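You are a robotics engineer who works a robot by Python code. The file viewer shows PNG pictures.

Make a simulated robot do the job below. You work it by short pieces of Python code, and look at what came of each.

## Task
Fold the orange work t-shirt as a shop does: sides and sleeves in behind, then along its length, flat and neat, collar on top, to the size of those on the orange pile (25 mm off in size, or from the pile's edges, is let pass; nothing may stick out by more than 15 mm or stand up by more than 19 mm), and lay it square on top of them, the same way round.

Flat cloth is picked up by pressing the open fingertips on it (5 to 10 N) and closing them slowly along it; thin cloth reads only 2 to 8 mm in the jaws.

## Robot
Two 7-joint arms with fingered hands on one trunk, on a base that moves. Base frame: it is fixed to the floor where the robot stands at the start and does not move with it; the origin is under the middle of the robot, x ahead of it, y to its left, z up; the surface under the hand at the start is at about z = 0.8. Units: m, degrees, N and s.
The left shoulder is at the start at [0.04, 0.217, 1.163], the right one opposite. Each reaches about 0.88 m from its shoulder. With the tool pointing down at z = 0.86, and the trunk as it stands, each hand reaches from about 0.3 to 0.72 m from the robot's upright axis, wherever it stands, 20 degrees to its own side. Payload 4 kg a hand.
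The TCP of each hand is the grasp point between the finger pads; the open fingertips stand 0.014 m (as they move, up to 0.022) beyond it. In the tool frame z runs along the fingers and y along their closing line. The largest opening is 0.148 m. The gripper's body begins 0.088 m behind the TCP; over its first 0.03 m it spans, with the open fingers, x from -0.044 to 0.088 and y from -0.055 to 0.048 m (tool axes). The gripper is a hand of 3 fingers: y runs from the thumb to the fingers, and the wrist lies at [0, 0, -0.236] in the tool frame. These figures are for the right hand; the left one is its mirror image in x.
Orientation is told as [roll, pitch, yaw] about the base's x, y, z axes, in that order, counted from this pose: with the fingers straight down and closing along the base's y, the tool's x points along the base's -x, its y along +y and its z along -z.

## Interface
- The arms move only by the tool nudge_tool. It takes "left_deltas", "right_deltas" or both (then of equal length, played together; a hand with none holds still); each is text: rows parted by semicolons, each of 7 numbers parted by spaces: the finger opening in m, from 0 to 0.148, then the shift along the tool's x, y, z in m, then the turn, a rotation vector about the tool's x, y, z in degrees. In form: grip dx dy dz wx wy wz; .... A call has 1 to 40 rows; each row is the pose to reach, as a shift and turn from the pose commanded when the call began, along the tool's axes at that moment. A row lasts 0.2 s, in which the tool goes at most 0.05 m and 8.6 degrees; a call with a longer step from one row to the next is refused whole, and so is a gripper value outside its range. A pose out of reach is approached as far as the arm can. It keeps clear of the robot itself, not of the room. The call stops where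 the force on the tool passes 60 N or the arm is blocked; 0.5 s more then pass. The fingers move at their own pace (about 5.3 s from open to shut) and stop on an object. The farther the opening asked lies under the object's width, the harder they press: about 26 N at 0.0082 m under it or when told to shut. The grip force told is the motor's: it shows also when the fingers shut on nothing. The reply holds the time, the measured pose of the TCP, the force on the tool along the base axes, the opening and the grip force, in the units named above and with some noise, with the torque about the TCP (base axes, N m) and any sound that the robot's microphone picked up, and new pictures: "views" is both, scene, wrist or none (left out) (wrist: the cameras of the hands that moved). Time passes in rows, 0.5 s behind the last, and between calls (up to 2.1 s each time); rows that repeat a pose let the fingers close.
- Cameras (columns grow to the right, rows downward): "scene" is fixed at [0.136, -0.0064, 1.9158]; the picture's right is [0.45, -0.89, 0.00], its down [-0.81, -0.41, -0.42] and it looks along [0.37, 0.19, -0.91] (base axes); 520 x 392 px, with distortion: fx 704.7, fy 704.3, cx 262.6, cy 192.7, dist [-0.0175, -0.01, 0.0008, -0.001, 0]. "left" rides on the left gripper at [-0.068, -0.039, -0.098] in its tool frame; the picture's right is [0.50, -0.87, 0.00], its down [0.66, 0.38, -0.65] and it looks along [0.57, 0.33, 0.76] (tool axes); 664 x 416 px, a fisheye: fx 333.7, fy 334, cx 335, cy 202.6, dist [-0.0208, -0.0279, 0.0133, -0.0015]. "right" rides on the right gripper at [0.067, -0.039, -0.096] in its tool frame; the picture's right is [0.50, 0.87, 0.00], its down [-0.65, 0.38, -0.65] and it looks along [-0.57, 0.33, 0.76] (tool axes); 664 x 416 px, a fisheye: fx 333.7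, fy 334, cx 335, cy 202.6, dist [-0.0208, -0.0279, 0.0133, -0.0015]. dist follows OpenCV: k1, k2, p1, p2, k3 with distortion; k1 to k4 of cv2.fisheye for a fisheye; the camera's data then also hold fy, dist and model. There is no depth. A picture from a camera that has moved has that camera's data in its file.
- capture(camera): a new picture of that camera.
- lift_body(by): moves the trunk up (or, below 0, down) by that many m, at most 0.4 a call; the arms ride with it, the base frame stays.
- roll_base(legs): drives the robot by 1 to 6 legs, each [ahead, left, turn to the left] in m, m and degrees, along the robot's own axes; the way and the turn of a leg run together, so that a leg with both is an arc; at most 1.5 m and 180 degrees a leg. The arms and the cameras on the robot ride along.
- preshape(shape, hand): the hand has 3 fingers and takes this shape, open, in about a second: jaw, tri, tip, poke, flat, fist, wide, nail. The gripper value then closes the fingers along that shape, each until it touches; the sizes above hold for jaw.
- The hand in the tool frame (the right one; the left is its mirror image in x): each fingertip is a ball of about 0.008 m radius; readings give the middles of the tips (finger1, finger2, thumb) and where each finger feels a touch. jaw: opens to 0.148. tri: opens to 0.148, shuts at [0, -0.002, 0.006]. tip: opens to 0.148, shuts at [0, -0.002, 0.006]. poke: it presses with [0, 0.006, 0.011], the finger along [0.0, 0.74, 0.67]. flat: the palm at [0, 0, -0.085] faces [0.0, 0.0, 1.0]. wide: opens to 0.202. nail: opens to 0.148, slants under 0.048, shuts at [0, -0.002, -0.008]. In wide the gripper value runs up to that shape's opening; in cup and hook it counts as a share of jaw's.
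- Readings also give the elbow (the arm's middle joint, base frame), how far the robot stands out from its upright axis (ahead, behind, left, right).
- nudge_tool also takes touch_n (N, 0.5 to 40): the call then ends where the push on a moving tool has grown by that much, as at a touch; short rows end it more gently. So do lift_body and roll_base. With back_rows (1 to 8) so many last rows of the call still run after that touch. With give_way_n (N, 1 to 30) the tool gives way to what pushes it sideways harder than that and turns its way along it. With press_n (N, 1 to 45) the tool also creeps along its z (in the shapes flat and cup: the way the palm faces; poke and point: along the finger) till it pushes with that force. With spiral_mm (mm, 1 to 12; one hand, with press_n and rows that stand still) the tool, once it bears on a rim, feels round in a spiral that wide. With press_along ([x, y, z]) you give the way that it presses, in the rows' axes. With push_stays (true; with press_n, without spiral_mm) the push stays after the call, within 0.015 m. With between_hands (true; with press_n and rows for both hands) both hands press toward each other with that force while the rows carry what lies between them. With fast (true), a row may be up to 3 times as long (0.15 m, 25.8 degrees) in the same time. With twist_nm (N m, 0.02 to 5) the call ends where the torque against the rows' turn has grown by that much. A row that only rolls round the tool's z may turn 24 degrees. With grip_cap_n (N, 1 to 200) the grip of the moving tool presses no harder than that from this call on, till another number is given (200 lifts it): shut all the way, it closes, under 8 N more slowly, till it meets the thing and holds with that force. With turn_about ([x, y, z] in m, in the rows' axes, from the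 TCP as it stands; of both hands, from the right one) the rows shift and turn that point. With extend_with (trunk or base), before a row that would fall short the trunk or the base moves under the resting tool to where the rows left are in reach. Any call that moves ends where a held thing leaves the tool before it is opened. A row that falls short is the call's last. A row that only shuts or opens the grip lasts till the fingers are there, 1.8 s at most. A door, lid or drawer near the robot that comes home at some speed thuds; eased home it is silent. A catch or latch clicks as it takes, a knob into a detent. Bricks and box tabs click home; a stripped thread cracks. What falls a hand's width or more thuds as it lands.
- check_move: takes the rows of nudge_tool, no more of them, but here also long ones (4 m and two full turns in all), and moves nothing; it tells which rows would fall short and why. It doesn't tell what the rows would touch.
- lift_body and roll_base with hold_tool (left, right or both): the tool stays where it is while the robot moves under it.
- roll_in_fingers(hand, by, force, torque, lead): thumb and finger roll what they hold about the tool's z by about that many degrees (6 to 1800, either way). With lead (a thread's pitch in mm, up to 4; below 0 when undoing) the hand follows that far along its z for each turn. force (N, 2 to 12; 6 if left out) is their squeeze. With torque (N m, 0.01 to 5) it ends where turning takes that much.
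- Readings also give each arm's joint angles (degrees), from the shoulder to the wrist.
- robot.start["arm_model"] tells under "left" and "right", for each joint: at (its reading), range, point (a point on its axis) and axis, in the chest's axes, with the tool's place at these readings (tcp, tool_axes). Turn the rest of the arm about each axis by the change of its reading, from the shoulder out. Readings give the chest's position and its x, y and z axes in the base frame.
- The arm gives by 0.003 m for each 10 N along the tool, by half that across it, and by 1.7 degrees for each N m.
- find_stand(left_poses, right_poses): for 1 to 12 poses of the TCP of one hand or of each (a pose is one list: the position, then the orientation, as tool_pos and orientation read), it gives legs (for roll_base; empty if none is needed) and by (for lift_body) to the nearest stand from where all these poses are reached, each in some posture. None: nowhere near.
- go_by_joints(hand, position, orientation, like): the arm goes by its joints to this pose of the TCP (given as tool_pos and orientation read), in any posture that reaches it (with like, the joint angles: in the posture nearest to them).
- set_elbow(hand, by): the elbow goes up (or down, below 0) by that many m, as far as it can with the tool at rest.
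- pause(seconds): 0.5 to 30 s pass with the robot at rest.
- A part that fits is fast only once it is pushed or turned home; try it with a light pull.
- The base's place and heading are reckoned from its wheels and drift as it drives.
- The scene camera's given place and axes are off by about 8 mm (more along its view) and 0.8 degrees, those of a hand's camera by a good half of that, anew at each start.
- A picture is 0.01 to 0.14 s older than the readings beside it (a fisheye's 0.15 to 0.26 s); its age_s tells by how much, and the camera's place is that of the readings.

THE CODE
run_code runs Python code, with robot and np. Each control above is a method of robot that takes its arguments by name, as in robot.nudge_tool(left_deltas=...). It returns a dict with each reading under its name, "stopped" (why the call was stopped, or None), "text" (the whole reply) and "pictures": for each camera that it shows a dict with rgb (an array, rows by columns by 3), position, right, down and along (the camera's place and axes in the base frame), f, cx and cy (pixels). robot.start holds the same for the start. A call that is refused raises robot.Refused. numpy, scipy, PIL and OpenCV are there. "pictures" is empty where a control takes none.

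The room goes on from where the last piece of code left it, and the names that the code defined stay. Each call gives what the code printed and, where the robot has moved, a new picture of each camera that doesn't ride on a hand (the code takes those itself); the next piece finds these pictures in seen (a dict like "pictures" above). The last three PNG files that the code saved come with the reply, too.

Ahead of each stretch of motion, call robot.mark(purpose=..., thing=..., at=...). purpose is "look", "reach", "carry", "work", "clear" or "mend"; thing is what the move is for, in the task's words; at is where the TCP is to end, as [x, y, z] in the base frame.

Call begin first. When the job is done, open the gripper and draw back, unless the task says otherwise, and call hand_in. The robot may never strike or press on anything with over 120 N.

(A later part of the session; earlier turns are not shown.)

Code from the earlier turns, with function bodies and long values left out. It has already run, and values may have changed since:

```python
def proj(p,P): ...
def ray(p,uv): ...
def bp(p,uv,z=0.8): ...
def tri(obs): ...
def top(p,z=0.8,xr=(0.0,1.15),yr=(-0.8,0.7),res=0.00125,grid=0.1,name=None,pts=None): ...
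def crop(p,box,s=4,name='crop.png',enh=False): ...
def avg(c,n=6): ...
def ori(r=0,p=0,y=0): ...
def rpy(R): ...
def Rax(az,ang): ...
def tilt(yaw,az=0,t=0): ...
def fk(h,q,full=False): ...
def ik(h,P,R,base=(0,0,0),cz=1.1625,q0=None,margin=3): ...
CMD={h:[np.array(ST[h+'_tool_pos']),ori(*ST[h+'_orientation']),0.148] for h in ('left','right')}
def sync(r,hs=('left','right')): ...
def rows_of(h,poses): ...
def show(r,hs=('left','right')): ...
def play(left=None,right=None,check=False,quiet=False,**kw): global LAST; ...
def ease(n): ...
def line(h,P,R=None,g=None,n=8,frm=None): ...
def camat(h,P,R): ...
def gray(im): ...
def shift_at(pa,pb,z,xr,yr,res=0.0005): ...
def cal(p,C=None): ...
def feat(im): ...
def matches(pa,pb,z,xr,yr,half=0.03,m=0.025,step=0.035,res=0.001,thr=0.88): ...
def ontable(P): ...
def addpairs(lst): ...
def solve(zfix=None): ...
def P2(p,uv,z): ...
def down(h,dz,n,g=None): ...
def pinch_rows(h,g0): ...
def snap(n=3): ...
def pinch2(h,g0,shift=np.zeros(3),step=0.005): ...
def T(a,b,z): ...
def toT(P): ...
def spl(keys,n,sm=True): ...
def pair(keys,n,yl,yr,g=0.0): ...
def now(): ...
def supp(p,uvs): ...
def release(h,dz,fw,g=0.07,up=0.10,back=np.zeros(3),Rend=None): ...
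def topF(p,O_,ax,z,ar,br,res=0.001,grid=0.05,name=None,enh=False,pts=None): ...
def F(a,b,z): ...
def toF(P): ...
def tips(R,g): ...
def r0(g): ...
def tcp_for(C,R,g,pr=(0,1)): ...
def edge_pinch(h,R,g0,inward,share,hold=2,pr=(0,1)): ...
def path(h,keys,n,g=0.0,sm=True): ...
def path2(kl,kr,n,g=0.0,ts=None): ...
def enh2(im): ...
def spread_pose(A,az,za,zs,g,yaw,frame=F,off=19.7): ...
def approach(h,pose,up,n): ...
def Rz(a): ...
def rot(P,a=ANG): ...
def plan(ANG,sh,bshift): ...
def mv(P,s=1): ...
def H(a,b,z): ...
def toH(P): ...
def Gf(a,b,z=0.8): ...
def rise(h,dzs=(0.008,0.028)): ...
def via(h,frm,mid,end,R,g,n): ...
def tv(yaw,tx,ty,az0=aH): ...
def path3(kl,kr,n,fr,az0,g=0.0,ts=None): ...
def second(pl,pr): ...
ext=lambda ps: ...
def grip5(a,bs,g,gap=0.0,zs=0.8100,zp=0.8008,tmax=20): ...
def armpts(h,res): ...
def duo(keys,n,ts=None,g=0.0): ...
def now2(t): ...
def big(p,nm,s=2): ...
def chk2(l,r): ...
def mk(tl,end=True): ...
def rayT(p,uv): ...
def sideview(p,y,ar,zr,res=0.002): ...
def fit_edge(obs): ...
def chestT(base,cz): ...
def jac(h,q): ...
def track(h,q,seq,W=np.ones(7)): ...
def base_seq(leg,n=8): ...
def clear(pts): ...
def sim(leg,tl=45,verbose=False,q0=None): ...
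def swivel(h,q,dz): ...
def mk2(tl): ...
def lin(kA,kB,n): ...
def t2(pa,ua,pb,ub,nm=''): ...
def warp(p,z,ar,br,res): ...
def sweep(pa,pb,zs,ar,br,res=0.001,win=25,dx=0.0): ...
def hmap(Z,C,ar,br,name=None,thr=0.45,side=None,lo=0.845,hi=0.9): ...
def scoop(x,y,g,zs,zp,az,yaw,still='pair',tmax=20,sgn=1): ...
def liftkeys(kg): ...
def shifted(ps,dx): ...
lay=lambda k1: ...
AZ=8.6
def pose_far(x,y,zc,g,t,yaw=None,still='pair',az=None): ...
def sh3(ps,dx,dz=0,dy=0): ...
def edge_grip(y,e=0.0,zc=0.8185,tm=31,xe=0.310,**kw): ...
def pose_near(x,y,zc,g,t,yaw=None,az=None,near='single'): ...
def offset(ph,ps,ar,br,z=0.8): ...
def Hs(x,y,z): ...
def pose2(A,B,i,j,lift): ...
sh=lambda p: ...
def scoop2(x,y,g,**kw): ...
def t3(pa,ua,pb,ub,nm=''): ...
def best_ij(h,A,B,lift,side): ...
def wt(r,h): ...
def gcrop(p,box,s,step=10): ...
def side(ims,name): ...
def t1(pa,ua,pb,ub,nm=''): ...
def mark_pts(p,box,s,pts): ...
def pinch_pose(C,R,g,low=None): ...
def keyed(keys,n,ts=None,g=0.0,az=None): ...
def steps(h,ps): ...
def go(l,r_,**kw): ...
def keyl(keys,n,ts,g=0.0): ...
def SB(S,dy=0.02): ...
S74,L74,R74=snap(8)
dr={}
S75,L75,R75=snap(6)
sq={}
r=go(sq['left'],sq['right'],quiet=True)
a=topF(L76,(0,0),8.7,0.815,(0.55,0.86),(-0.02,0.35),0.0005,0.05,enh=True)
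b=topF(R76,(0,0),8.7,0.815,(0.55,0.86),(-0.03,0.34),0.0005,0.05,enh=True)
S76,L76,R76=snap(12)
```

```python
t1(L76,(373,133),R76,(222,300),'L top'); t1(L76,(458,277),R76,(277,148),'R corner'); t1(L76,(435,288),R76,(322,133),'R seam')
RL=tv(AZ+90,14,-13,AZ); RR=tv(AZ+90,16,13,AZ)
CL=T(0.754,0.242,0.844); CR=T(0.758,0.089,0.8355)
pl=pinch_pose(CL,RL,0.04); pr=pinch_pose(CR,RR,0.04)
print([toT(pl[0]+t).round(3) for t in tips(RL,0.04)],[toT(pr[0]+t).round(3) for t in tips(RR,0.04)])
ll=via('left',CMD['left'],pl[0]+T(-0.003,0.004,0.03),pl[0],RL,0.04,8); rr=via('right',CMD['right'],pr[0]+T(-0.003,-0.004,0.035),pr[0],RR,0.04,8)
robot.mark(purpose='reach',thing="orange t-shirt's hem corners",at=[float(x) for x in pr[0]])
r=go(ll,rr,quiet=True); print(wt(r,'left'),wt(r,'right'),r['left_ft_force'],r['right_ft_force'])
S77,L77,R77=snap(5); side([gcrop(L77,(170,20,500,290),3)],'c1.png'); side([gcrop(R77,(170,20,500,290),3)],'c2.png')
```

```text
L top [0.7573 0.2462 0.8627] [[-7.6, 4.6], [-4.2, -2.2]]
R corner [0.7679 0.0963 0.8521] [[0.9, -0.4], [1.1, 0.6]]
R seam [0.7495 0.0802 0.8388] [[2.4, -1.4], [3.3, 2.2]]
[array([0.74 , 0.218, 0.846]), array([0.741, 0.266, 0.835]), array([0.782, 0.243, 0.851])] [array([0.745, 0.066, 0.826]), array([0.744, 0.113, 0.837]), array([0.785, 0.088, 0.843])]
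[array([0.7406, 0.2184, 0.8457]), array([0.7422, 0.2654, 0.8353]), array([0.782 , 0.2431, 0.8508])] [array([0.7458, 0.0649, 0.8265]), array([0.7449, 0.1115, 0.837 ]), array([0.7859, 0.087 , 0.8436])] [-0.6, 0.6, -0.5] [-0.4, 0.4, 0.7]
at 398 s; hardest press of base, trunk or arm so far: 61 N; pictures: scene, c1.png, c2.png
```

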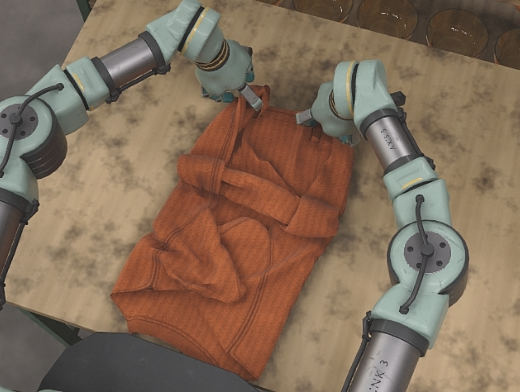

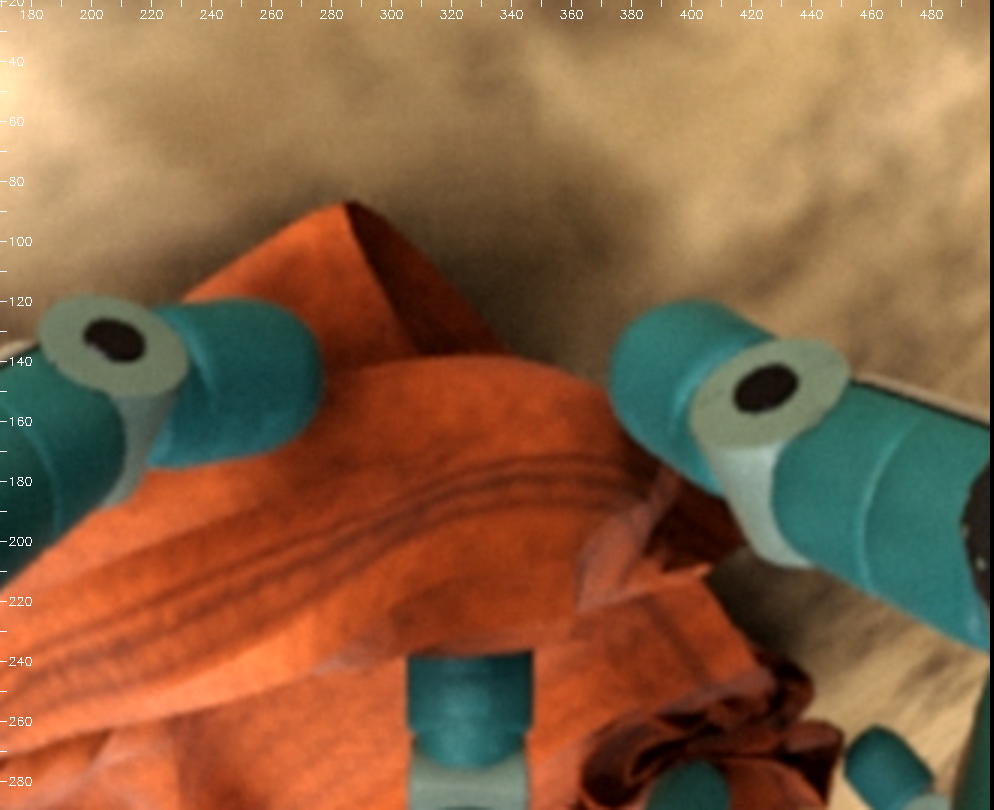

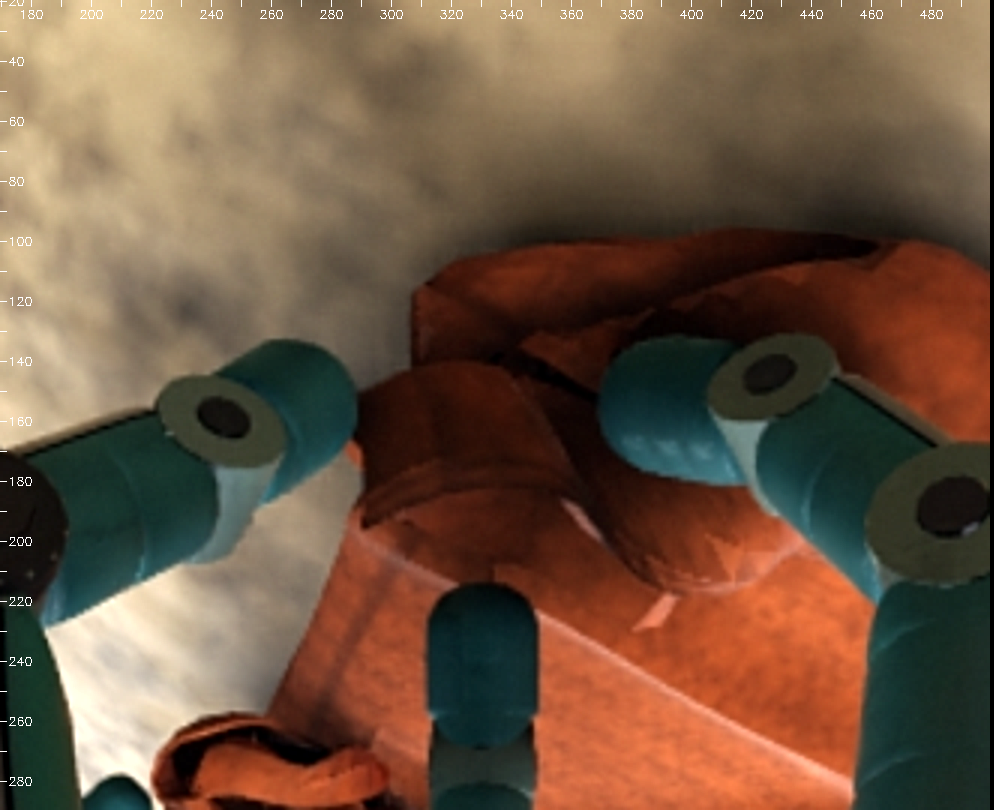

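```python
gs=[0.034,0.028,0.022,0.016,0.010,0.0,0.0,0.0,0.0,0.0]
ll=[pinch_pose(CL+[0,0,0.0005*min(k,4)],RL,g) for k,g in enumerate(gs)]; rr=[pinch_pose(CR+[0,0,-0.0007*min(k,4)],RR,g) for k,g in enumerate(gs)]
a=toT(ll[-1][0]); b=toT(rr[-1][0])
l2=keyed([[*a,90,14,-13],[0.749,0.265,0.878,100,14,-14],[0.746,0.315,0.872,112,13,-17],[0.744,0.345,0.845,116,12,-20]],12)
r2=keyed([[*b,90,16,13],[0.752,0.062,0.875,78,15,14],[0.752,0.0,0.875,66,14,17],[0.752,-0.04,0.845,62,13,20]],12)
robot.mark(purpose='work',thing="orange t-shirt's hem corners",at=[float(x) for x in r2[-1][0]])
r=go(ll+l2,rr+r2)
S78,L78,R78=snap(5); big(L78,'l',2); big(R78,'r',2); crop(S78,(130,35,450,270),4,'c1.png',True)
```

```text
t 403.2 stopped None
left [0.6841, 0.4536, 0.8438] [-2.0, 23.2, 123.9] F [-0.2, 0.0, -0.8] gap 0.0196 gf 25.9 q [87.7, 27.0, -87.3, 50.2, -102.7, 84.6, 21.4]
   tips [[-0.0074, 0.0042, 0.001], [0.0079, 0.0051, 0.0015], [0.0001, -0.0098, 0.0019]] elbow [0.343, 0.563, 1.067]
right [0.7497, 0.073, 0.8454] [-2.2, -23.7, 71.0] F [-1.0, 1.8, 0.2] gap 0.0174 gf 25.7 q [91.8, 27.1, -97.9, 51.4, -92.4, 77.1, 27.2]
   tips [[0.0086, 0.0053, 0.0022], [-0.0076, 0.0053, 0.0019], [-0.0003, -0.01, 0.0018]] elbow [0.455, -0.141, 1.085]
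base [0.0229, 0.1525, 9.0] chest [0.0313, 0.1524, 1.0778]
   left joints allow a turn about the tool's z of [190.0, -150.0]
   right joints allow a turn about the tool's z of [140.0, -190.0]
   hardest press of base, trunk or arm so far 61 N
   stops so far 1
at 405 s; hardest press of base, trunk or arm so far: 61 N; pictures: scene, l.png, r.png, c1.png
```

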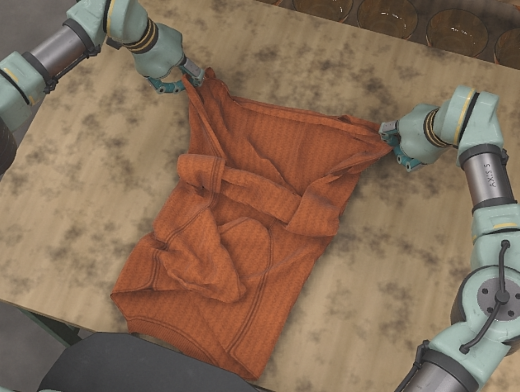

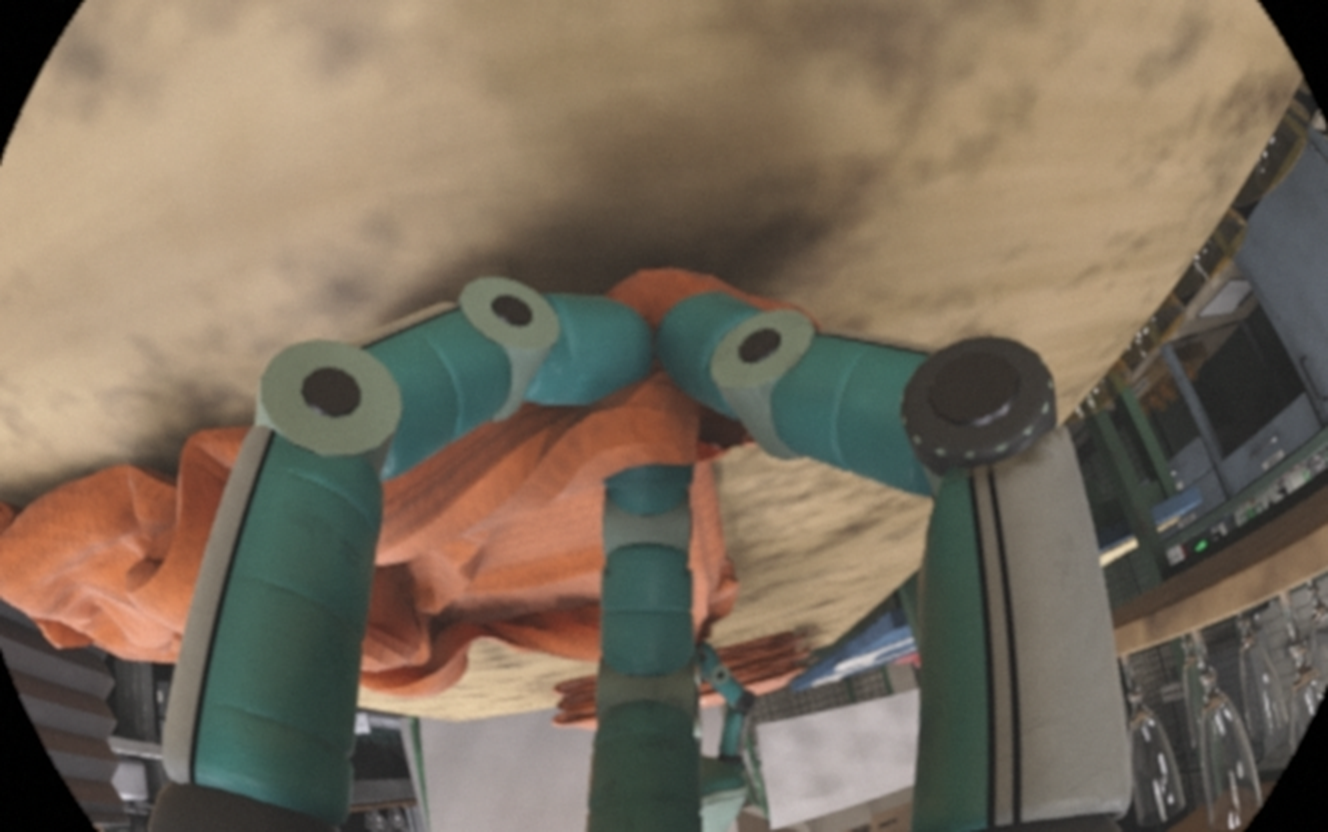

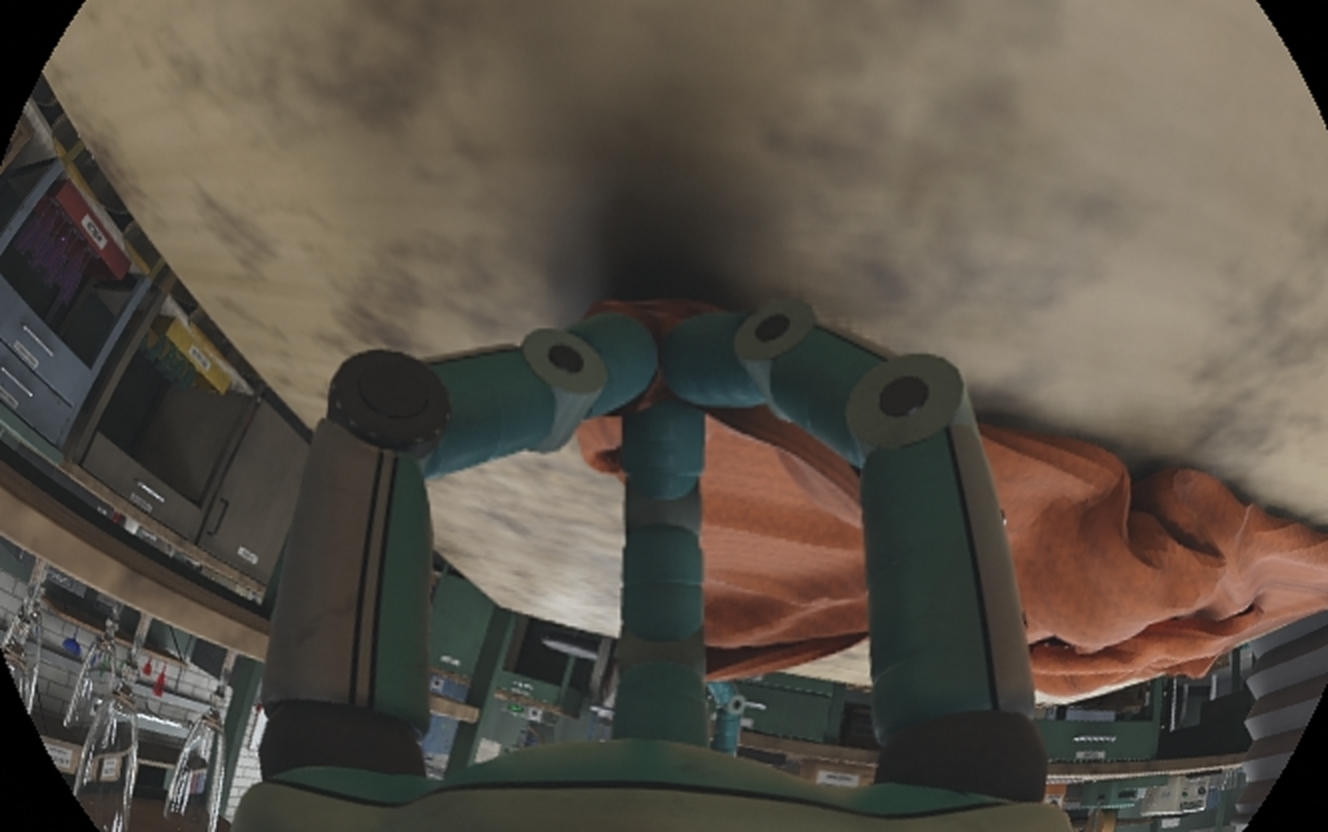

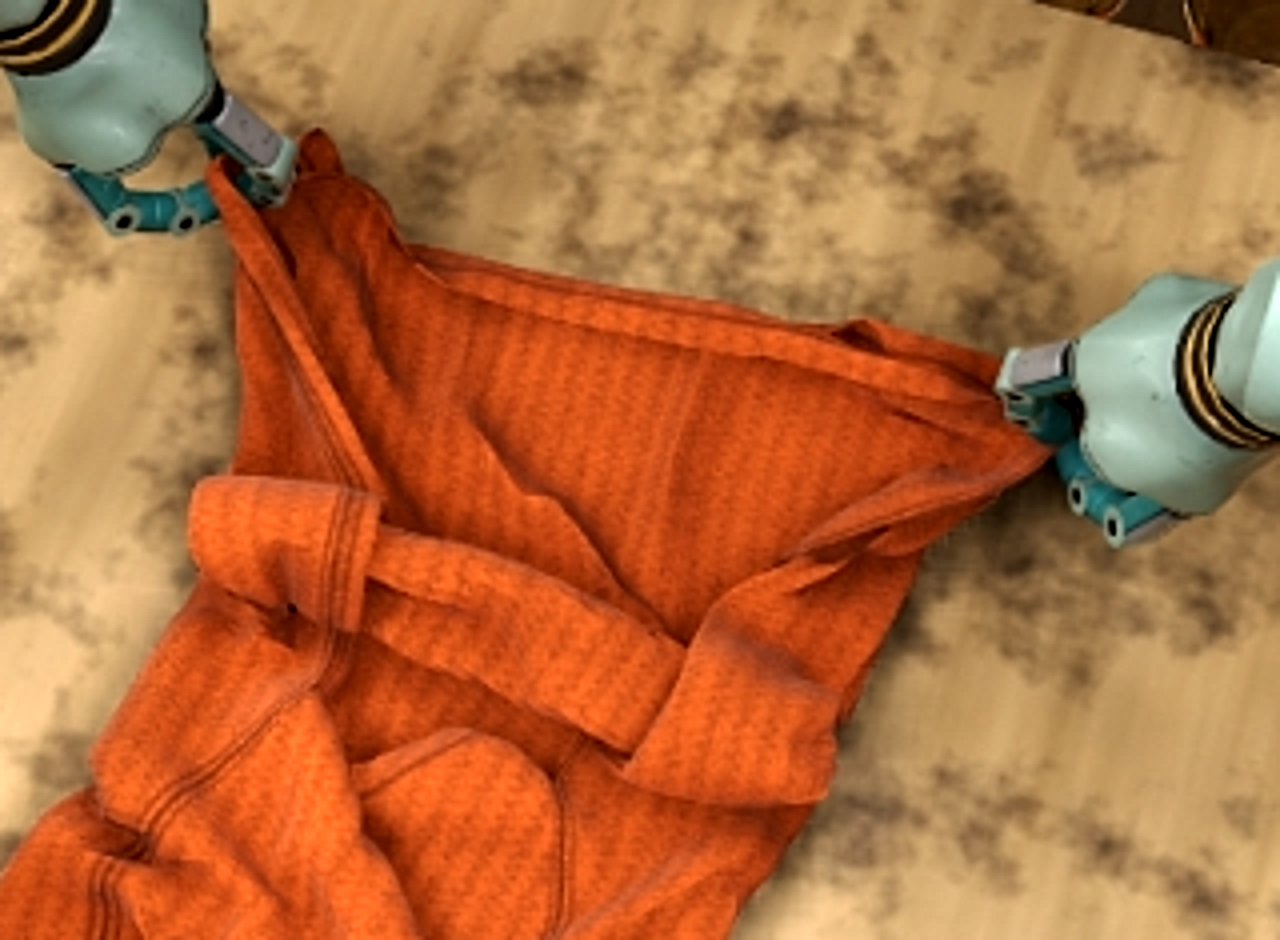

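```python
l2=keyed([[0.744,0.345,0.845,116,12,-20],[0.752,0.326,0.855,118,13,-15],[0.754,0.286,0.864,120,14,-10],[0.752,0.250,0.851,120,14,-7],[0.750,0.233,0.830,120,14,-6]],13)
r2=keyed([[0.752,-0.04,0.845,62,13,20],[0.760,-0.021,0.855,61,15,15],[0.762,0.019,0.864,60,17,10],[0.761,0.055,0.851,60,18,7],[0.760,0.072,0.830,60,18,6]],13)
robot.mark(purpose='work',thing="orange t-shirt's sides at the hem",at=[float(x) for x in r2[-1][0]])
r=go(l2,r2)
S79,L79,R79=snap(5); big(L79,'l',2); big(R79,'r',2); crop(S79,(130,35,450,270),4,'c1.png',True)
for z in (0.81,):
    a=topF(L79,(0,0),8.7,z,(0.6,0.85),(0.1,0.38),0.0005,0.05,enh=True); b=topF(R79,(0,0),8.7,z,(0.6,0.85),(-0.05,0.23),0.0005,0.05,enh=True); side([a,b],'tt.png')
```

```text
t 407.7 stopped None
left [0.707, 0.3433, 0.8299] [-9.2, 12.2, 127.5] F [-0.5, 1.0, 0.4] gap 0.0193 gf 26.2 q [90.4, 10.6, -95.6, 49.0, -114.6, 84.3, 44.0]
   tips [[-0.0074, 0.0042, 0.001], [0.0079, 0.0051, 0.0015], [0.0001, -0.0098, 0.0019]] elbow [0.3841, 0.467, 1.078]
right [0.7412, 0.1853, 0.8304] [-12.8, -14.2, 69.9] F [-0.4, -0.9, 0.9] gap 0.0174 gf 26.0 q [94.2, 11.1, -106.0, 52.7, -106.2, 73.9, 52.8]
   tips [[0.0086, 0.0053, 0.0022], [-0.0076, 0.0053, 0.0019], [-0.0003, -0.01, 0.0018]] elbow [0.464, -0.04, 1.097]
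base [0.0229, 0.1525, 9.0] chest [0.0312, 0.1524, 1.0779]
   left joints allow a turn about the tool's z of [210.0, -140.0]
   right joints allow a turn about the tool's z of [120.0, -220.0]
   hardest press of base, trunk or arm so far 61 N
   stops so far 1
at 408 s; hardest press of base, trunk or arm so far: 61 N; pictures: scene, r.png, c1.png, tt.png
```

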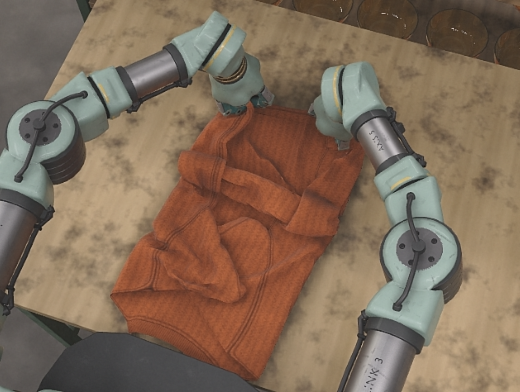

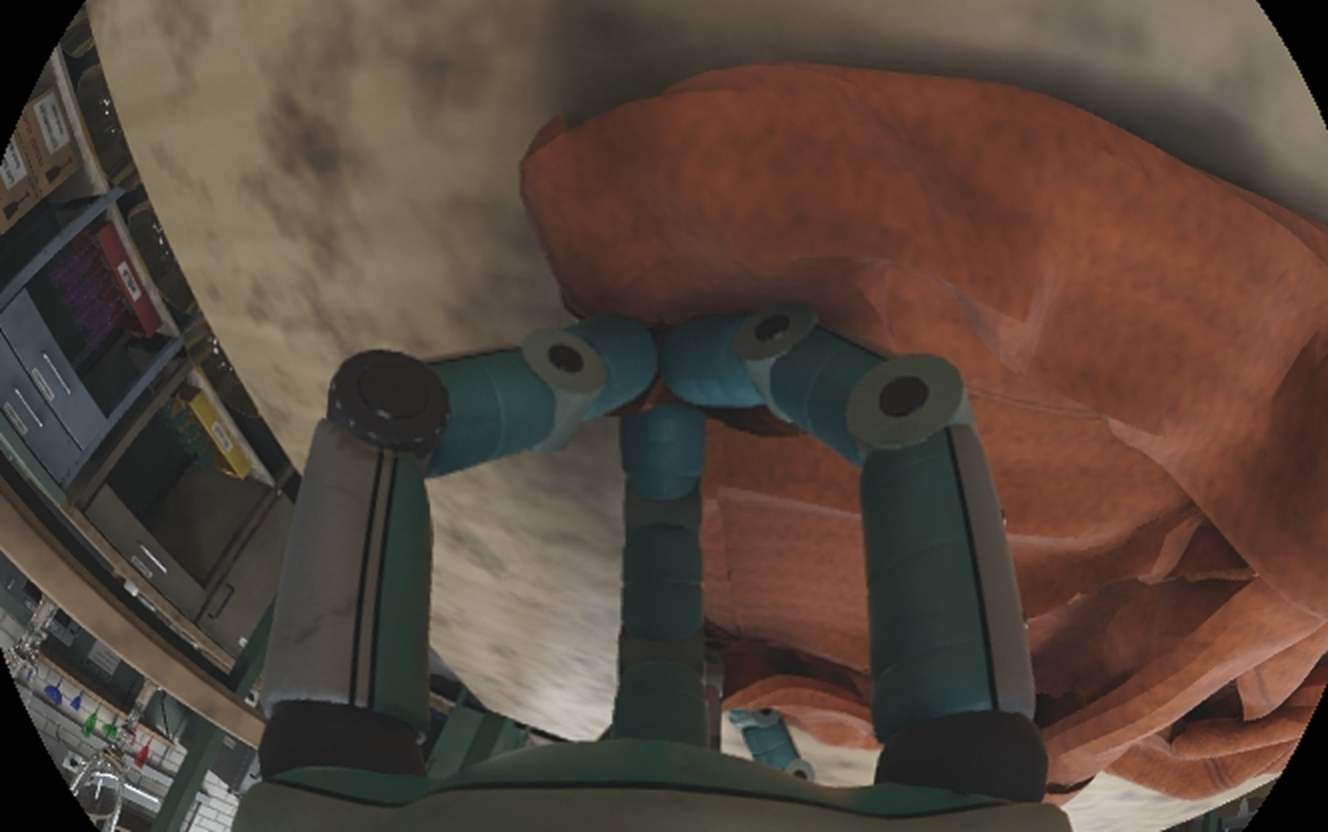

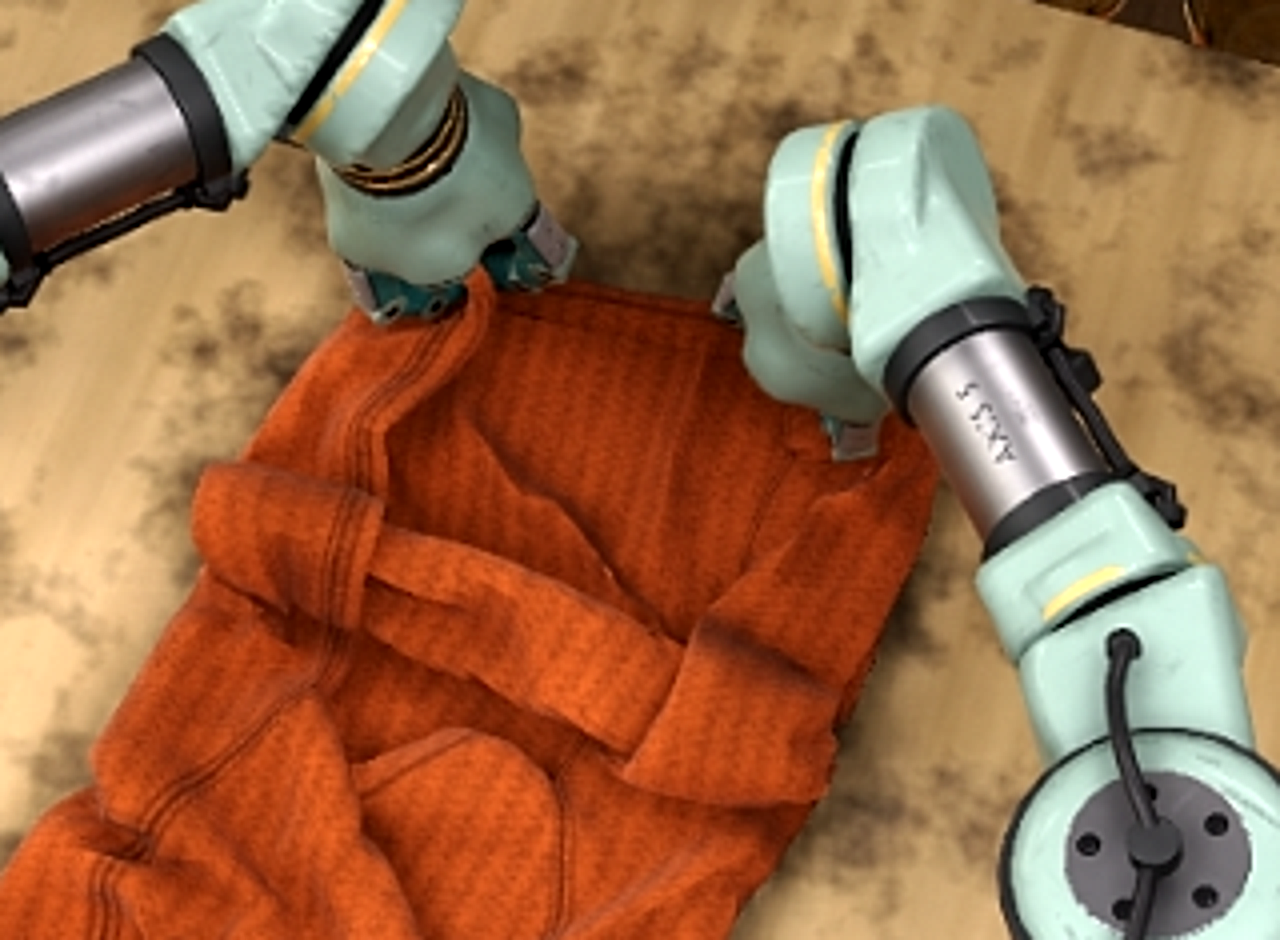

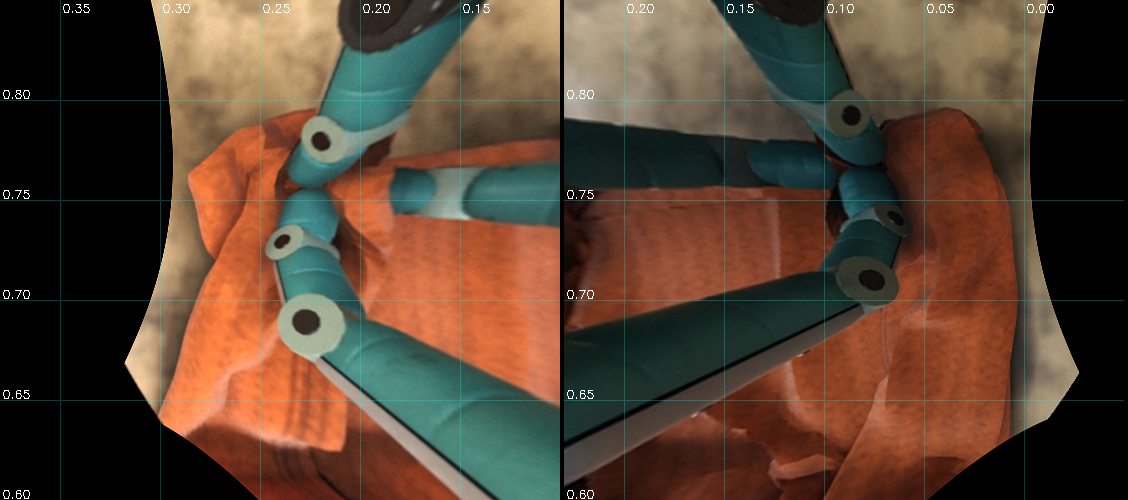

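```python
sq={}
for h,yw,P,sg in (('left',150,T(0.725,0.262,0.905),-1),('right',30,T(0.73,0.04,0.905),1)):
    P0,R0_,_=CMD[h]
    op=[(P0+T(0,sg*0.25*(g-0.018),0.0004*k),R0_,g) for k,g in enumerate((0.022,0.028,0.034,0.040,0.040))]
    up=[(op[-1][0]+[0,0,d],R0_,0.04) for d in (0.008,0.024)]
    sq[h]=op+up+via(h,up[-1],up[-1][0]+T(-0.006,-sg*0.012,0.03),P,tv(AZ+yw,12,0,AZ),0.055,7)
robot.mark(purpose='clear',thing="orange t-shirt's hem corners",at=[float(x) for x in sq['right'][-1][0]])
r=go(sq['left'],sq['right'],quiet=True)
S80,L80,R80=snap(8); big(L80,'l',2); big(R80,'r',2)
a=topF(L80,(0,0),8.7,0.81,(0.55,0.86),(-0.02,0.35),0.0005,0.05,enh=True); b=topF(R80,(0,0),8.7,0.81,(0.55,0.86),(-0.03,0.34),0.0005,0.05,enh=True); side([a,b],'tt.png')
```

```text
at 411 s; hardest press of base, trunk or arm so far: 61 N; pictures: scene, l.png, r.png, tt.png
```

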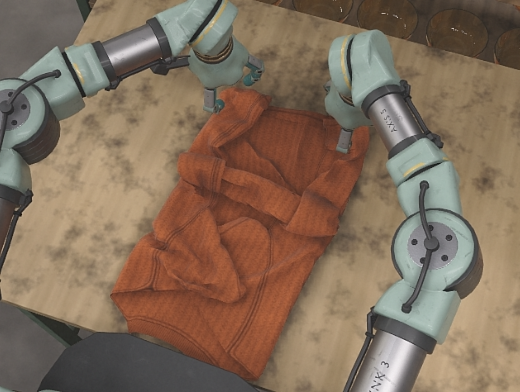

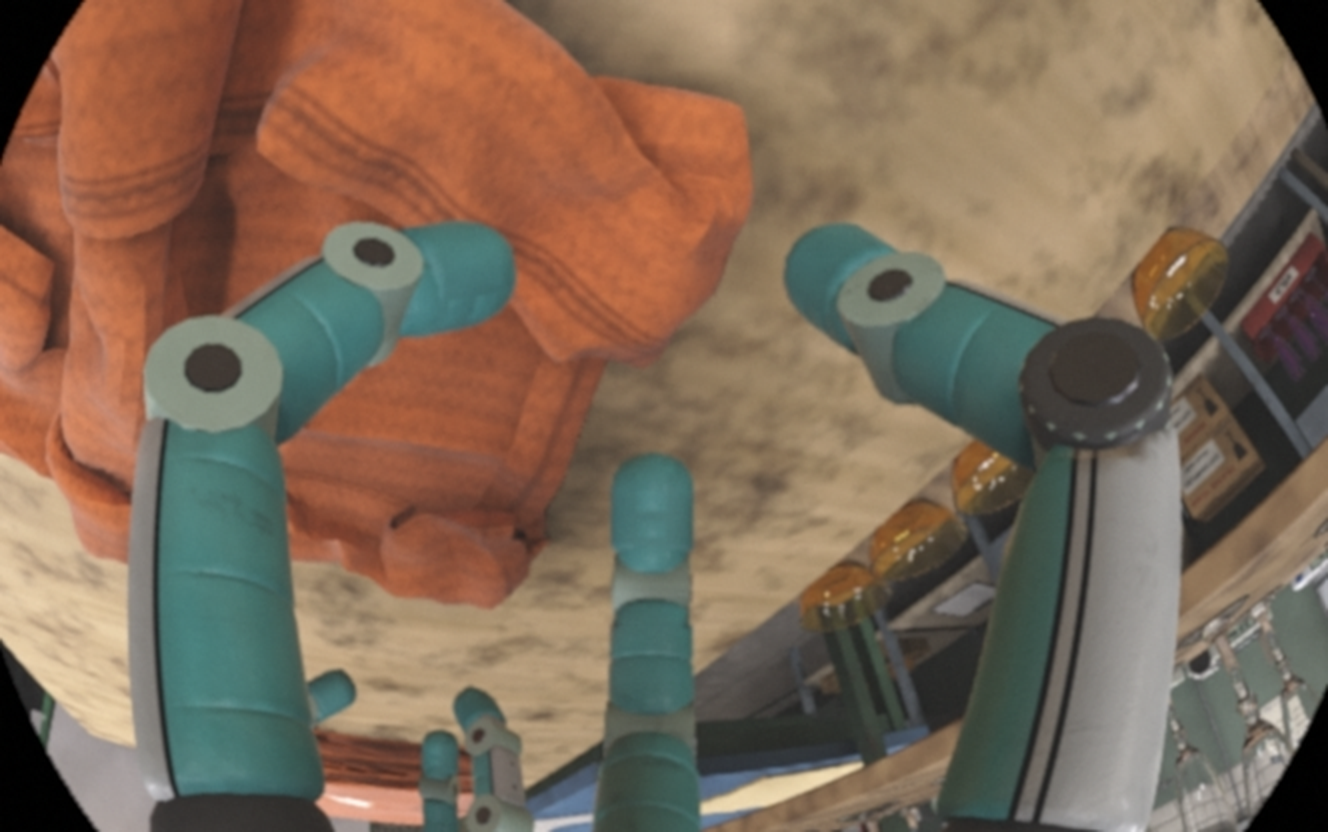

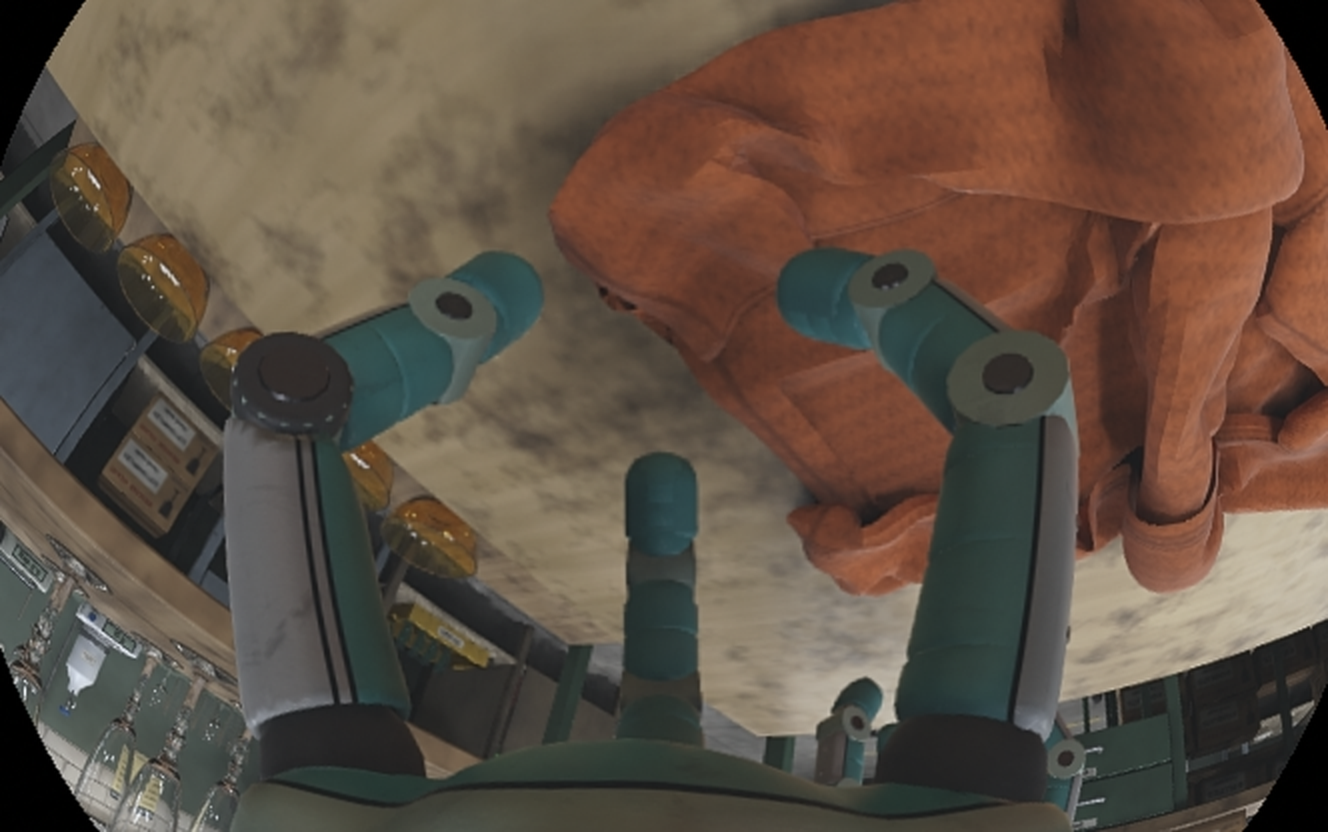

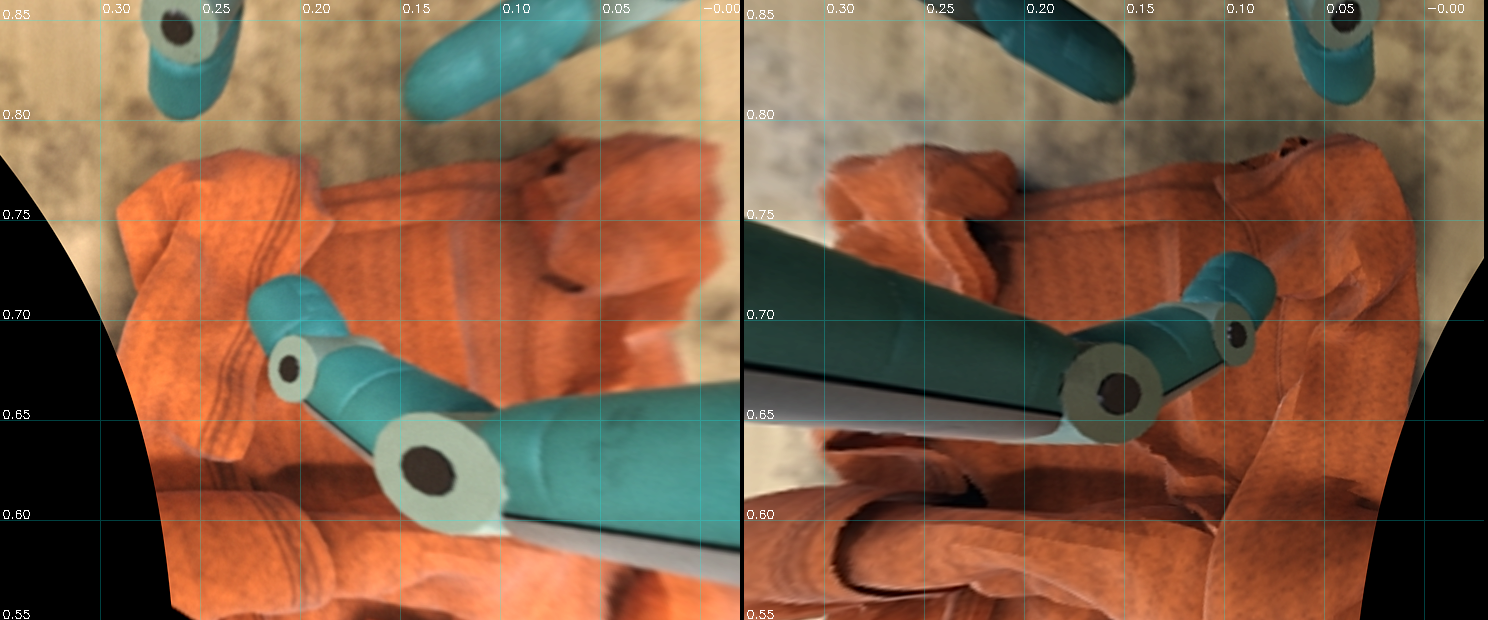

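```python
GP={'left':(0.724,0.269,0.064,1),'right':(0.750,0.034,0.057,-1)}; xe=0.660
ap={};dr={};IJ={}
for h,(x,y,d,sd) in GP.items():
    def AB(x_,dz,y=y,d=d): return T(x_,y,0.8140),T(x_+np.sqrt(d*d-dz*dz),y,0.8140+dz)
    dz0=d*np.sin(np.radians(15 if h=='left' else 20))
    IJ[h]=best_ij(h,*AB(x,dz0),8,sd); i,j=IJ[h]
    p0=pose2(*AB(x,dz0),i,j,8)
    ap[h]=via(h,CMD[h],p0[0]+T(0,0,0.04),p0[0],p0[1],p0[2],9)
    dr[h]=[p0]*3+[pose2(*AB(x+(xe-x)*s,dz0+(-0.0035-dz0)*s**1.5),i,j,8) for s in ease(11)]
    print(h,steps(h,ap[h]+dr[h]),round(p0[2],4),[toT(dr[h][-1][0]+t).round(3) for t in tips(dr[h][-1][1],p0[2])])
print(chk2(ap['left']+dr['left'],ap['right']+dr['right']))
```

```text
left [(31, 1, 0), (90, 0, 2), (150, 2, 1)]
left (np.float64(0.0124), np.float64(4.48)) 0.0572 [array([0.724, 0.269, 0.811]), array([0.66 , 0.269, 0.814]), array([0.692, 0.324, 0.82 ])]
right [(32, 0, 1), (90, 1, 2), (151, 2, 0)]
right (np.float64(0.0142), np.float64(4.62)) 0.0491 [array([0.66 , 0.034, 0.814]), array([0.717, 0.034, 0.811]), array([ 0.689, -0.015,  0.819])]
every row is in reach
at 411 s; hardest press of base, trunk or arm so far: 61 N; pictures: scene
```

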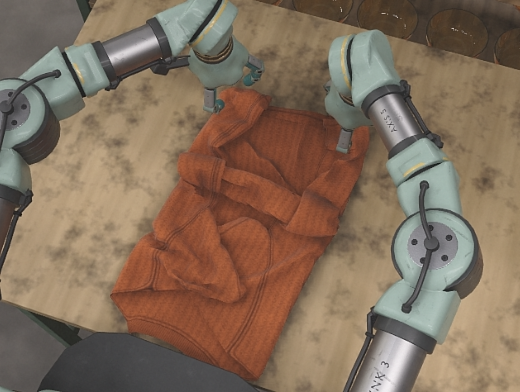

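```python
robot.mark(purpose='reach',thing="orange t-shirt's hem",at=[float(x) for x in ap['right'][-1][0]])
r=go(ap['left'],ap['right'],quiet=True); print(r['left_ft_force'],r['right_ft_force'])
robot.mark(purpose='work',thing="orange t-shirt's hem",at=[float(x) for x in dr['right'][-1][0]])
r=go(dr['left'],dr['right'],press_n=3,quiet=True); print(r['left_ft_force'],r['right_ft_force'],wt(r,'left'),wt(r,'right'))
S81,L81,R81=snap(5); big(L81,'l',2); big(R81,'r',2)
```

```text
[0.4, 0.9, 0.7] [0.4, -1.2, 1.9]
[1.0, 0.0, 1.4] [0.9, -0.2, 2.4] [array([0.7275, 0.2688, 0.8099]), array([0.6601, 0.2684, 0.8145]), array([0.6952, 0.3235, 0.8191])] [array([0.6595, 0.0343, 0.8138]), array([0.7188, 0.0327, 0.8098]), array([ 0.691 , -0.0152,  0.8187])]
at 417 s; hardest press of base, trunk or arm so far: 61 N; pictures: scene, l.png, r.png
```

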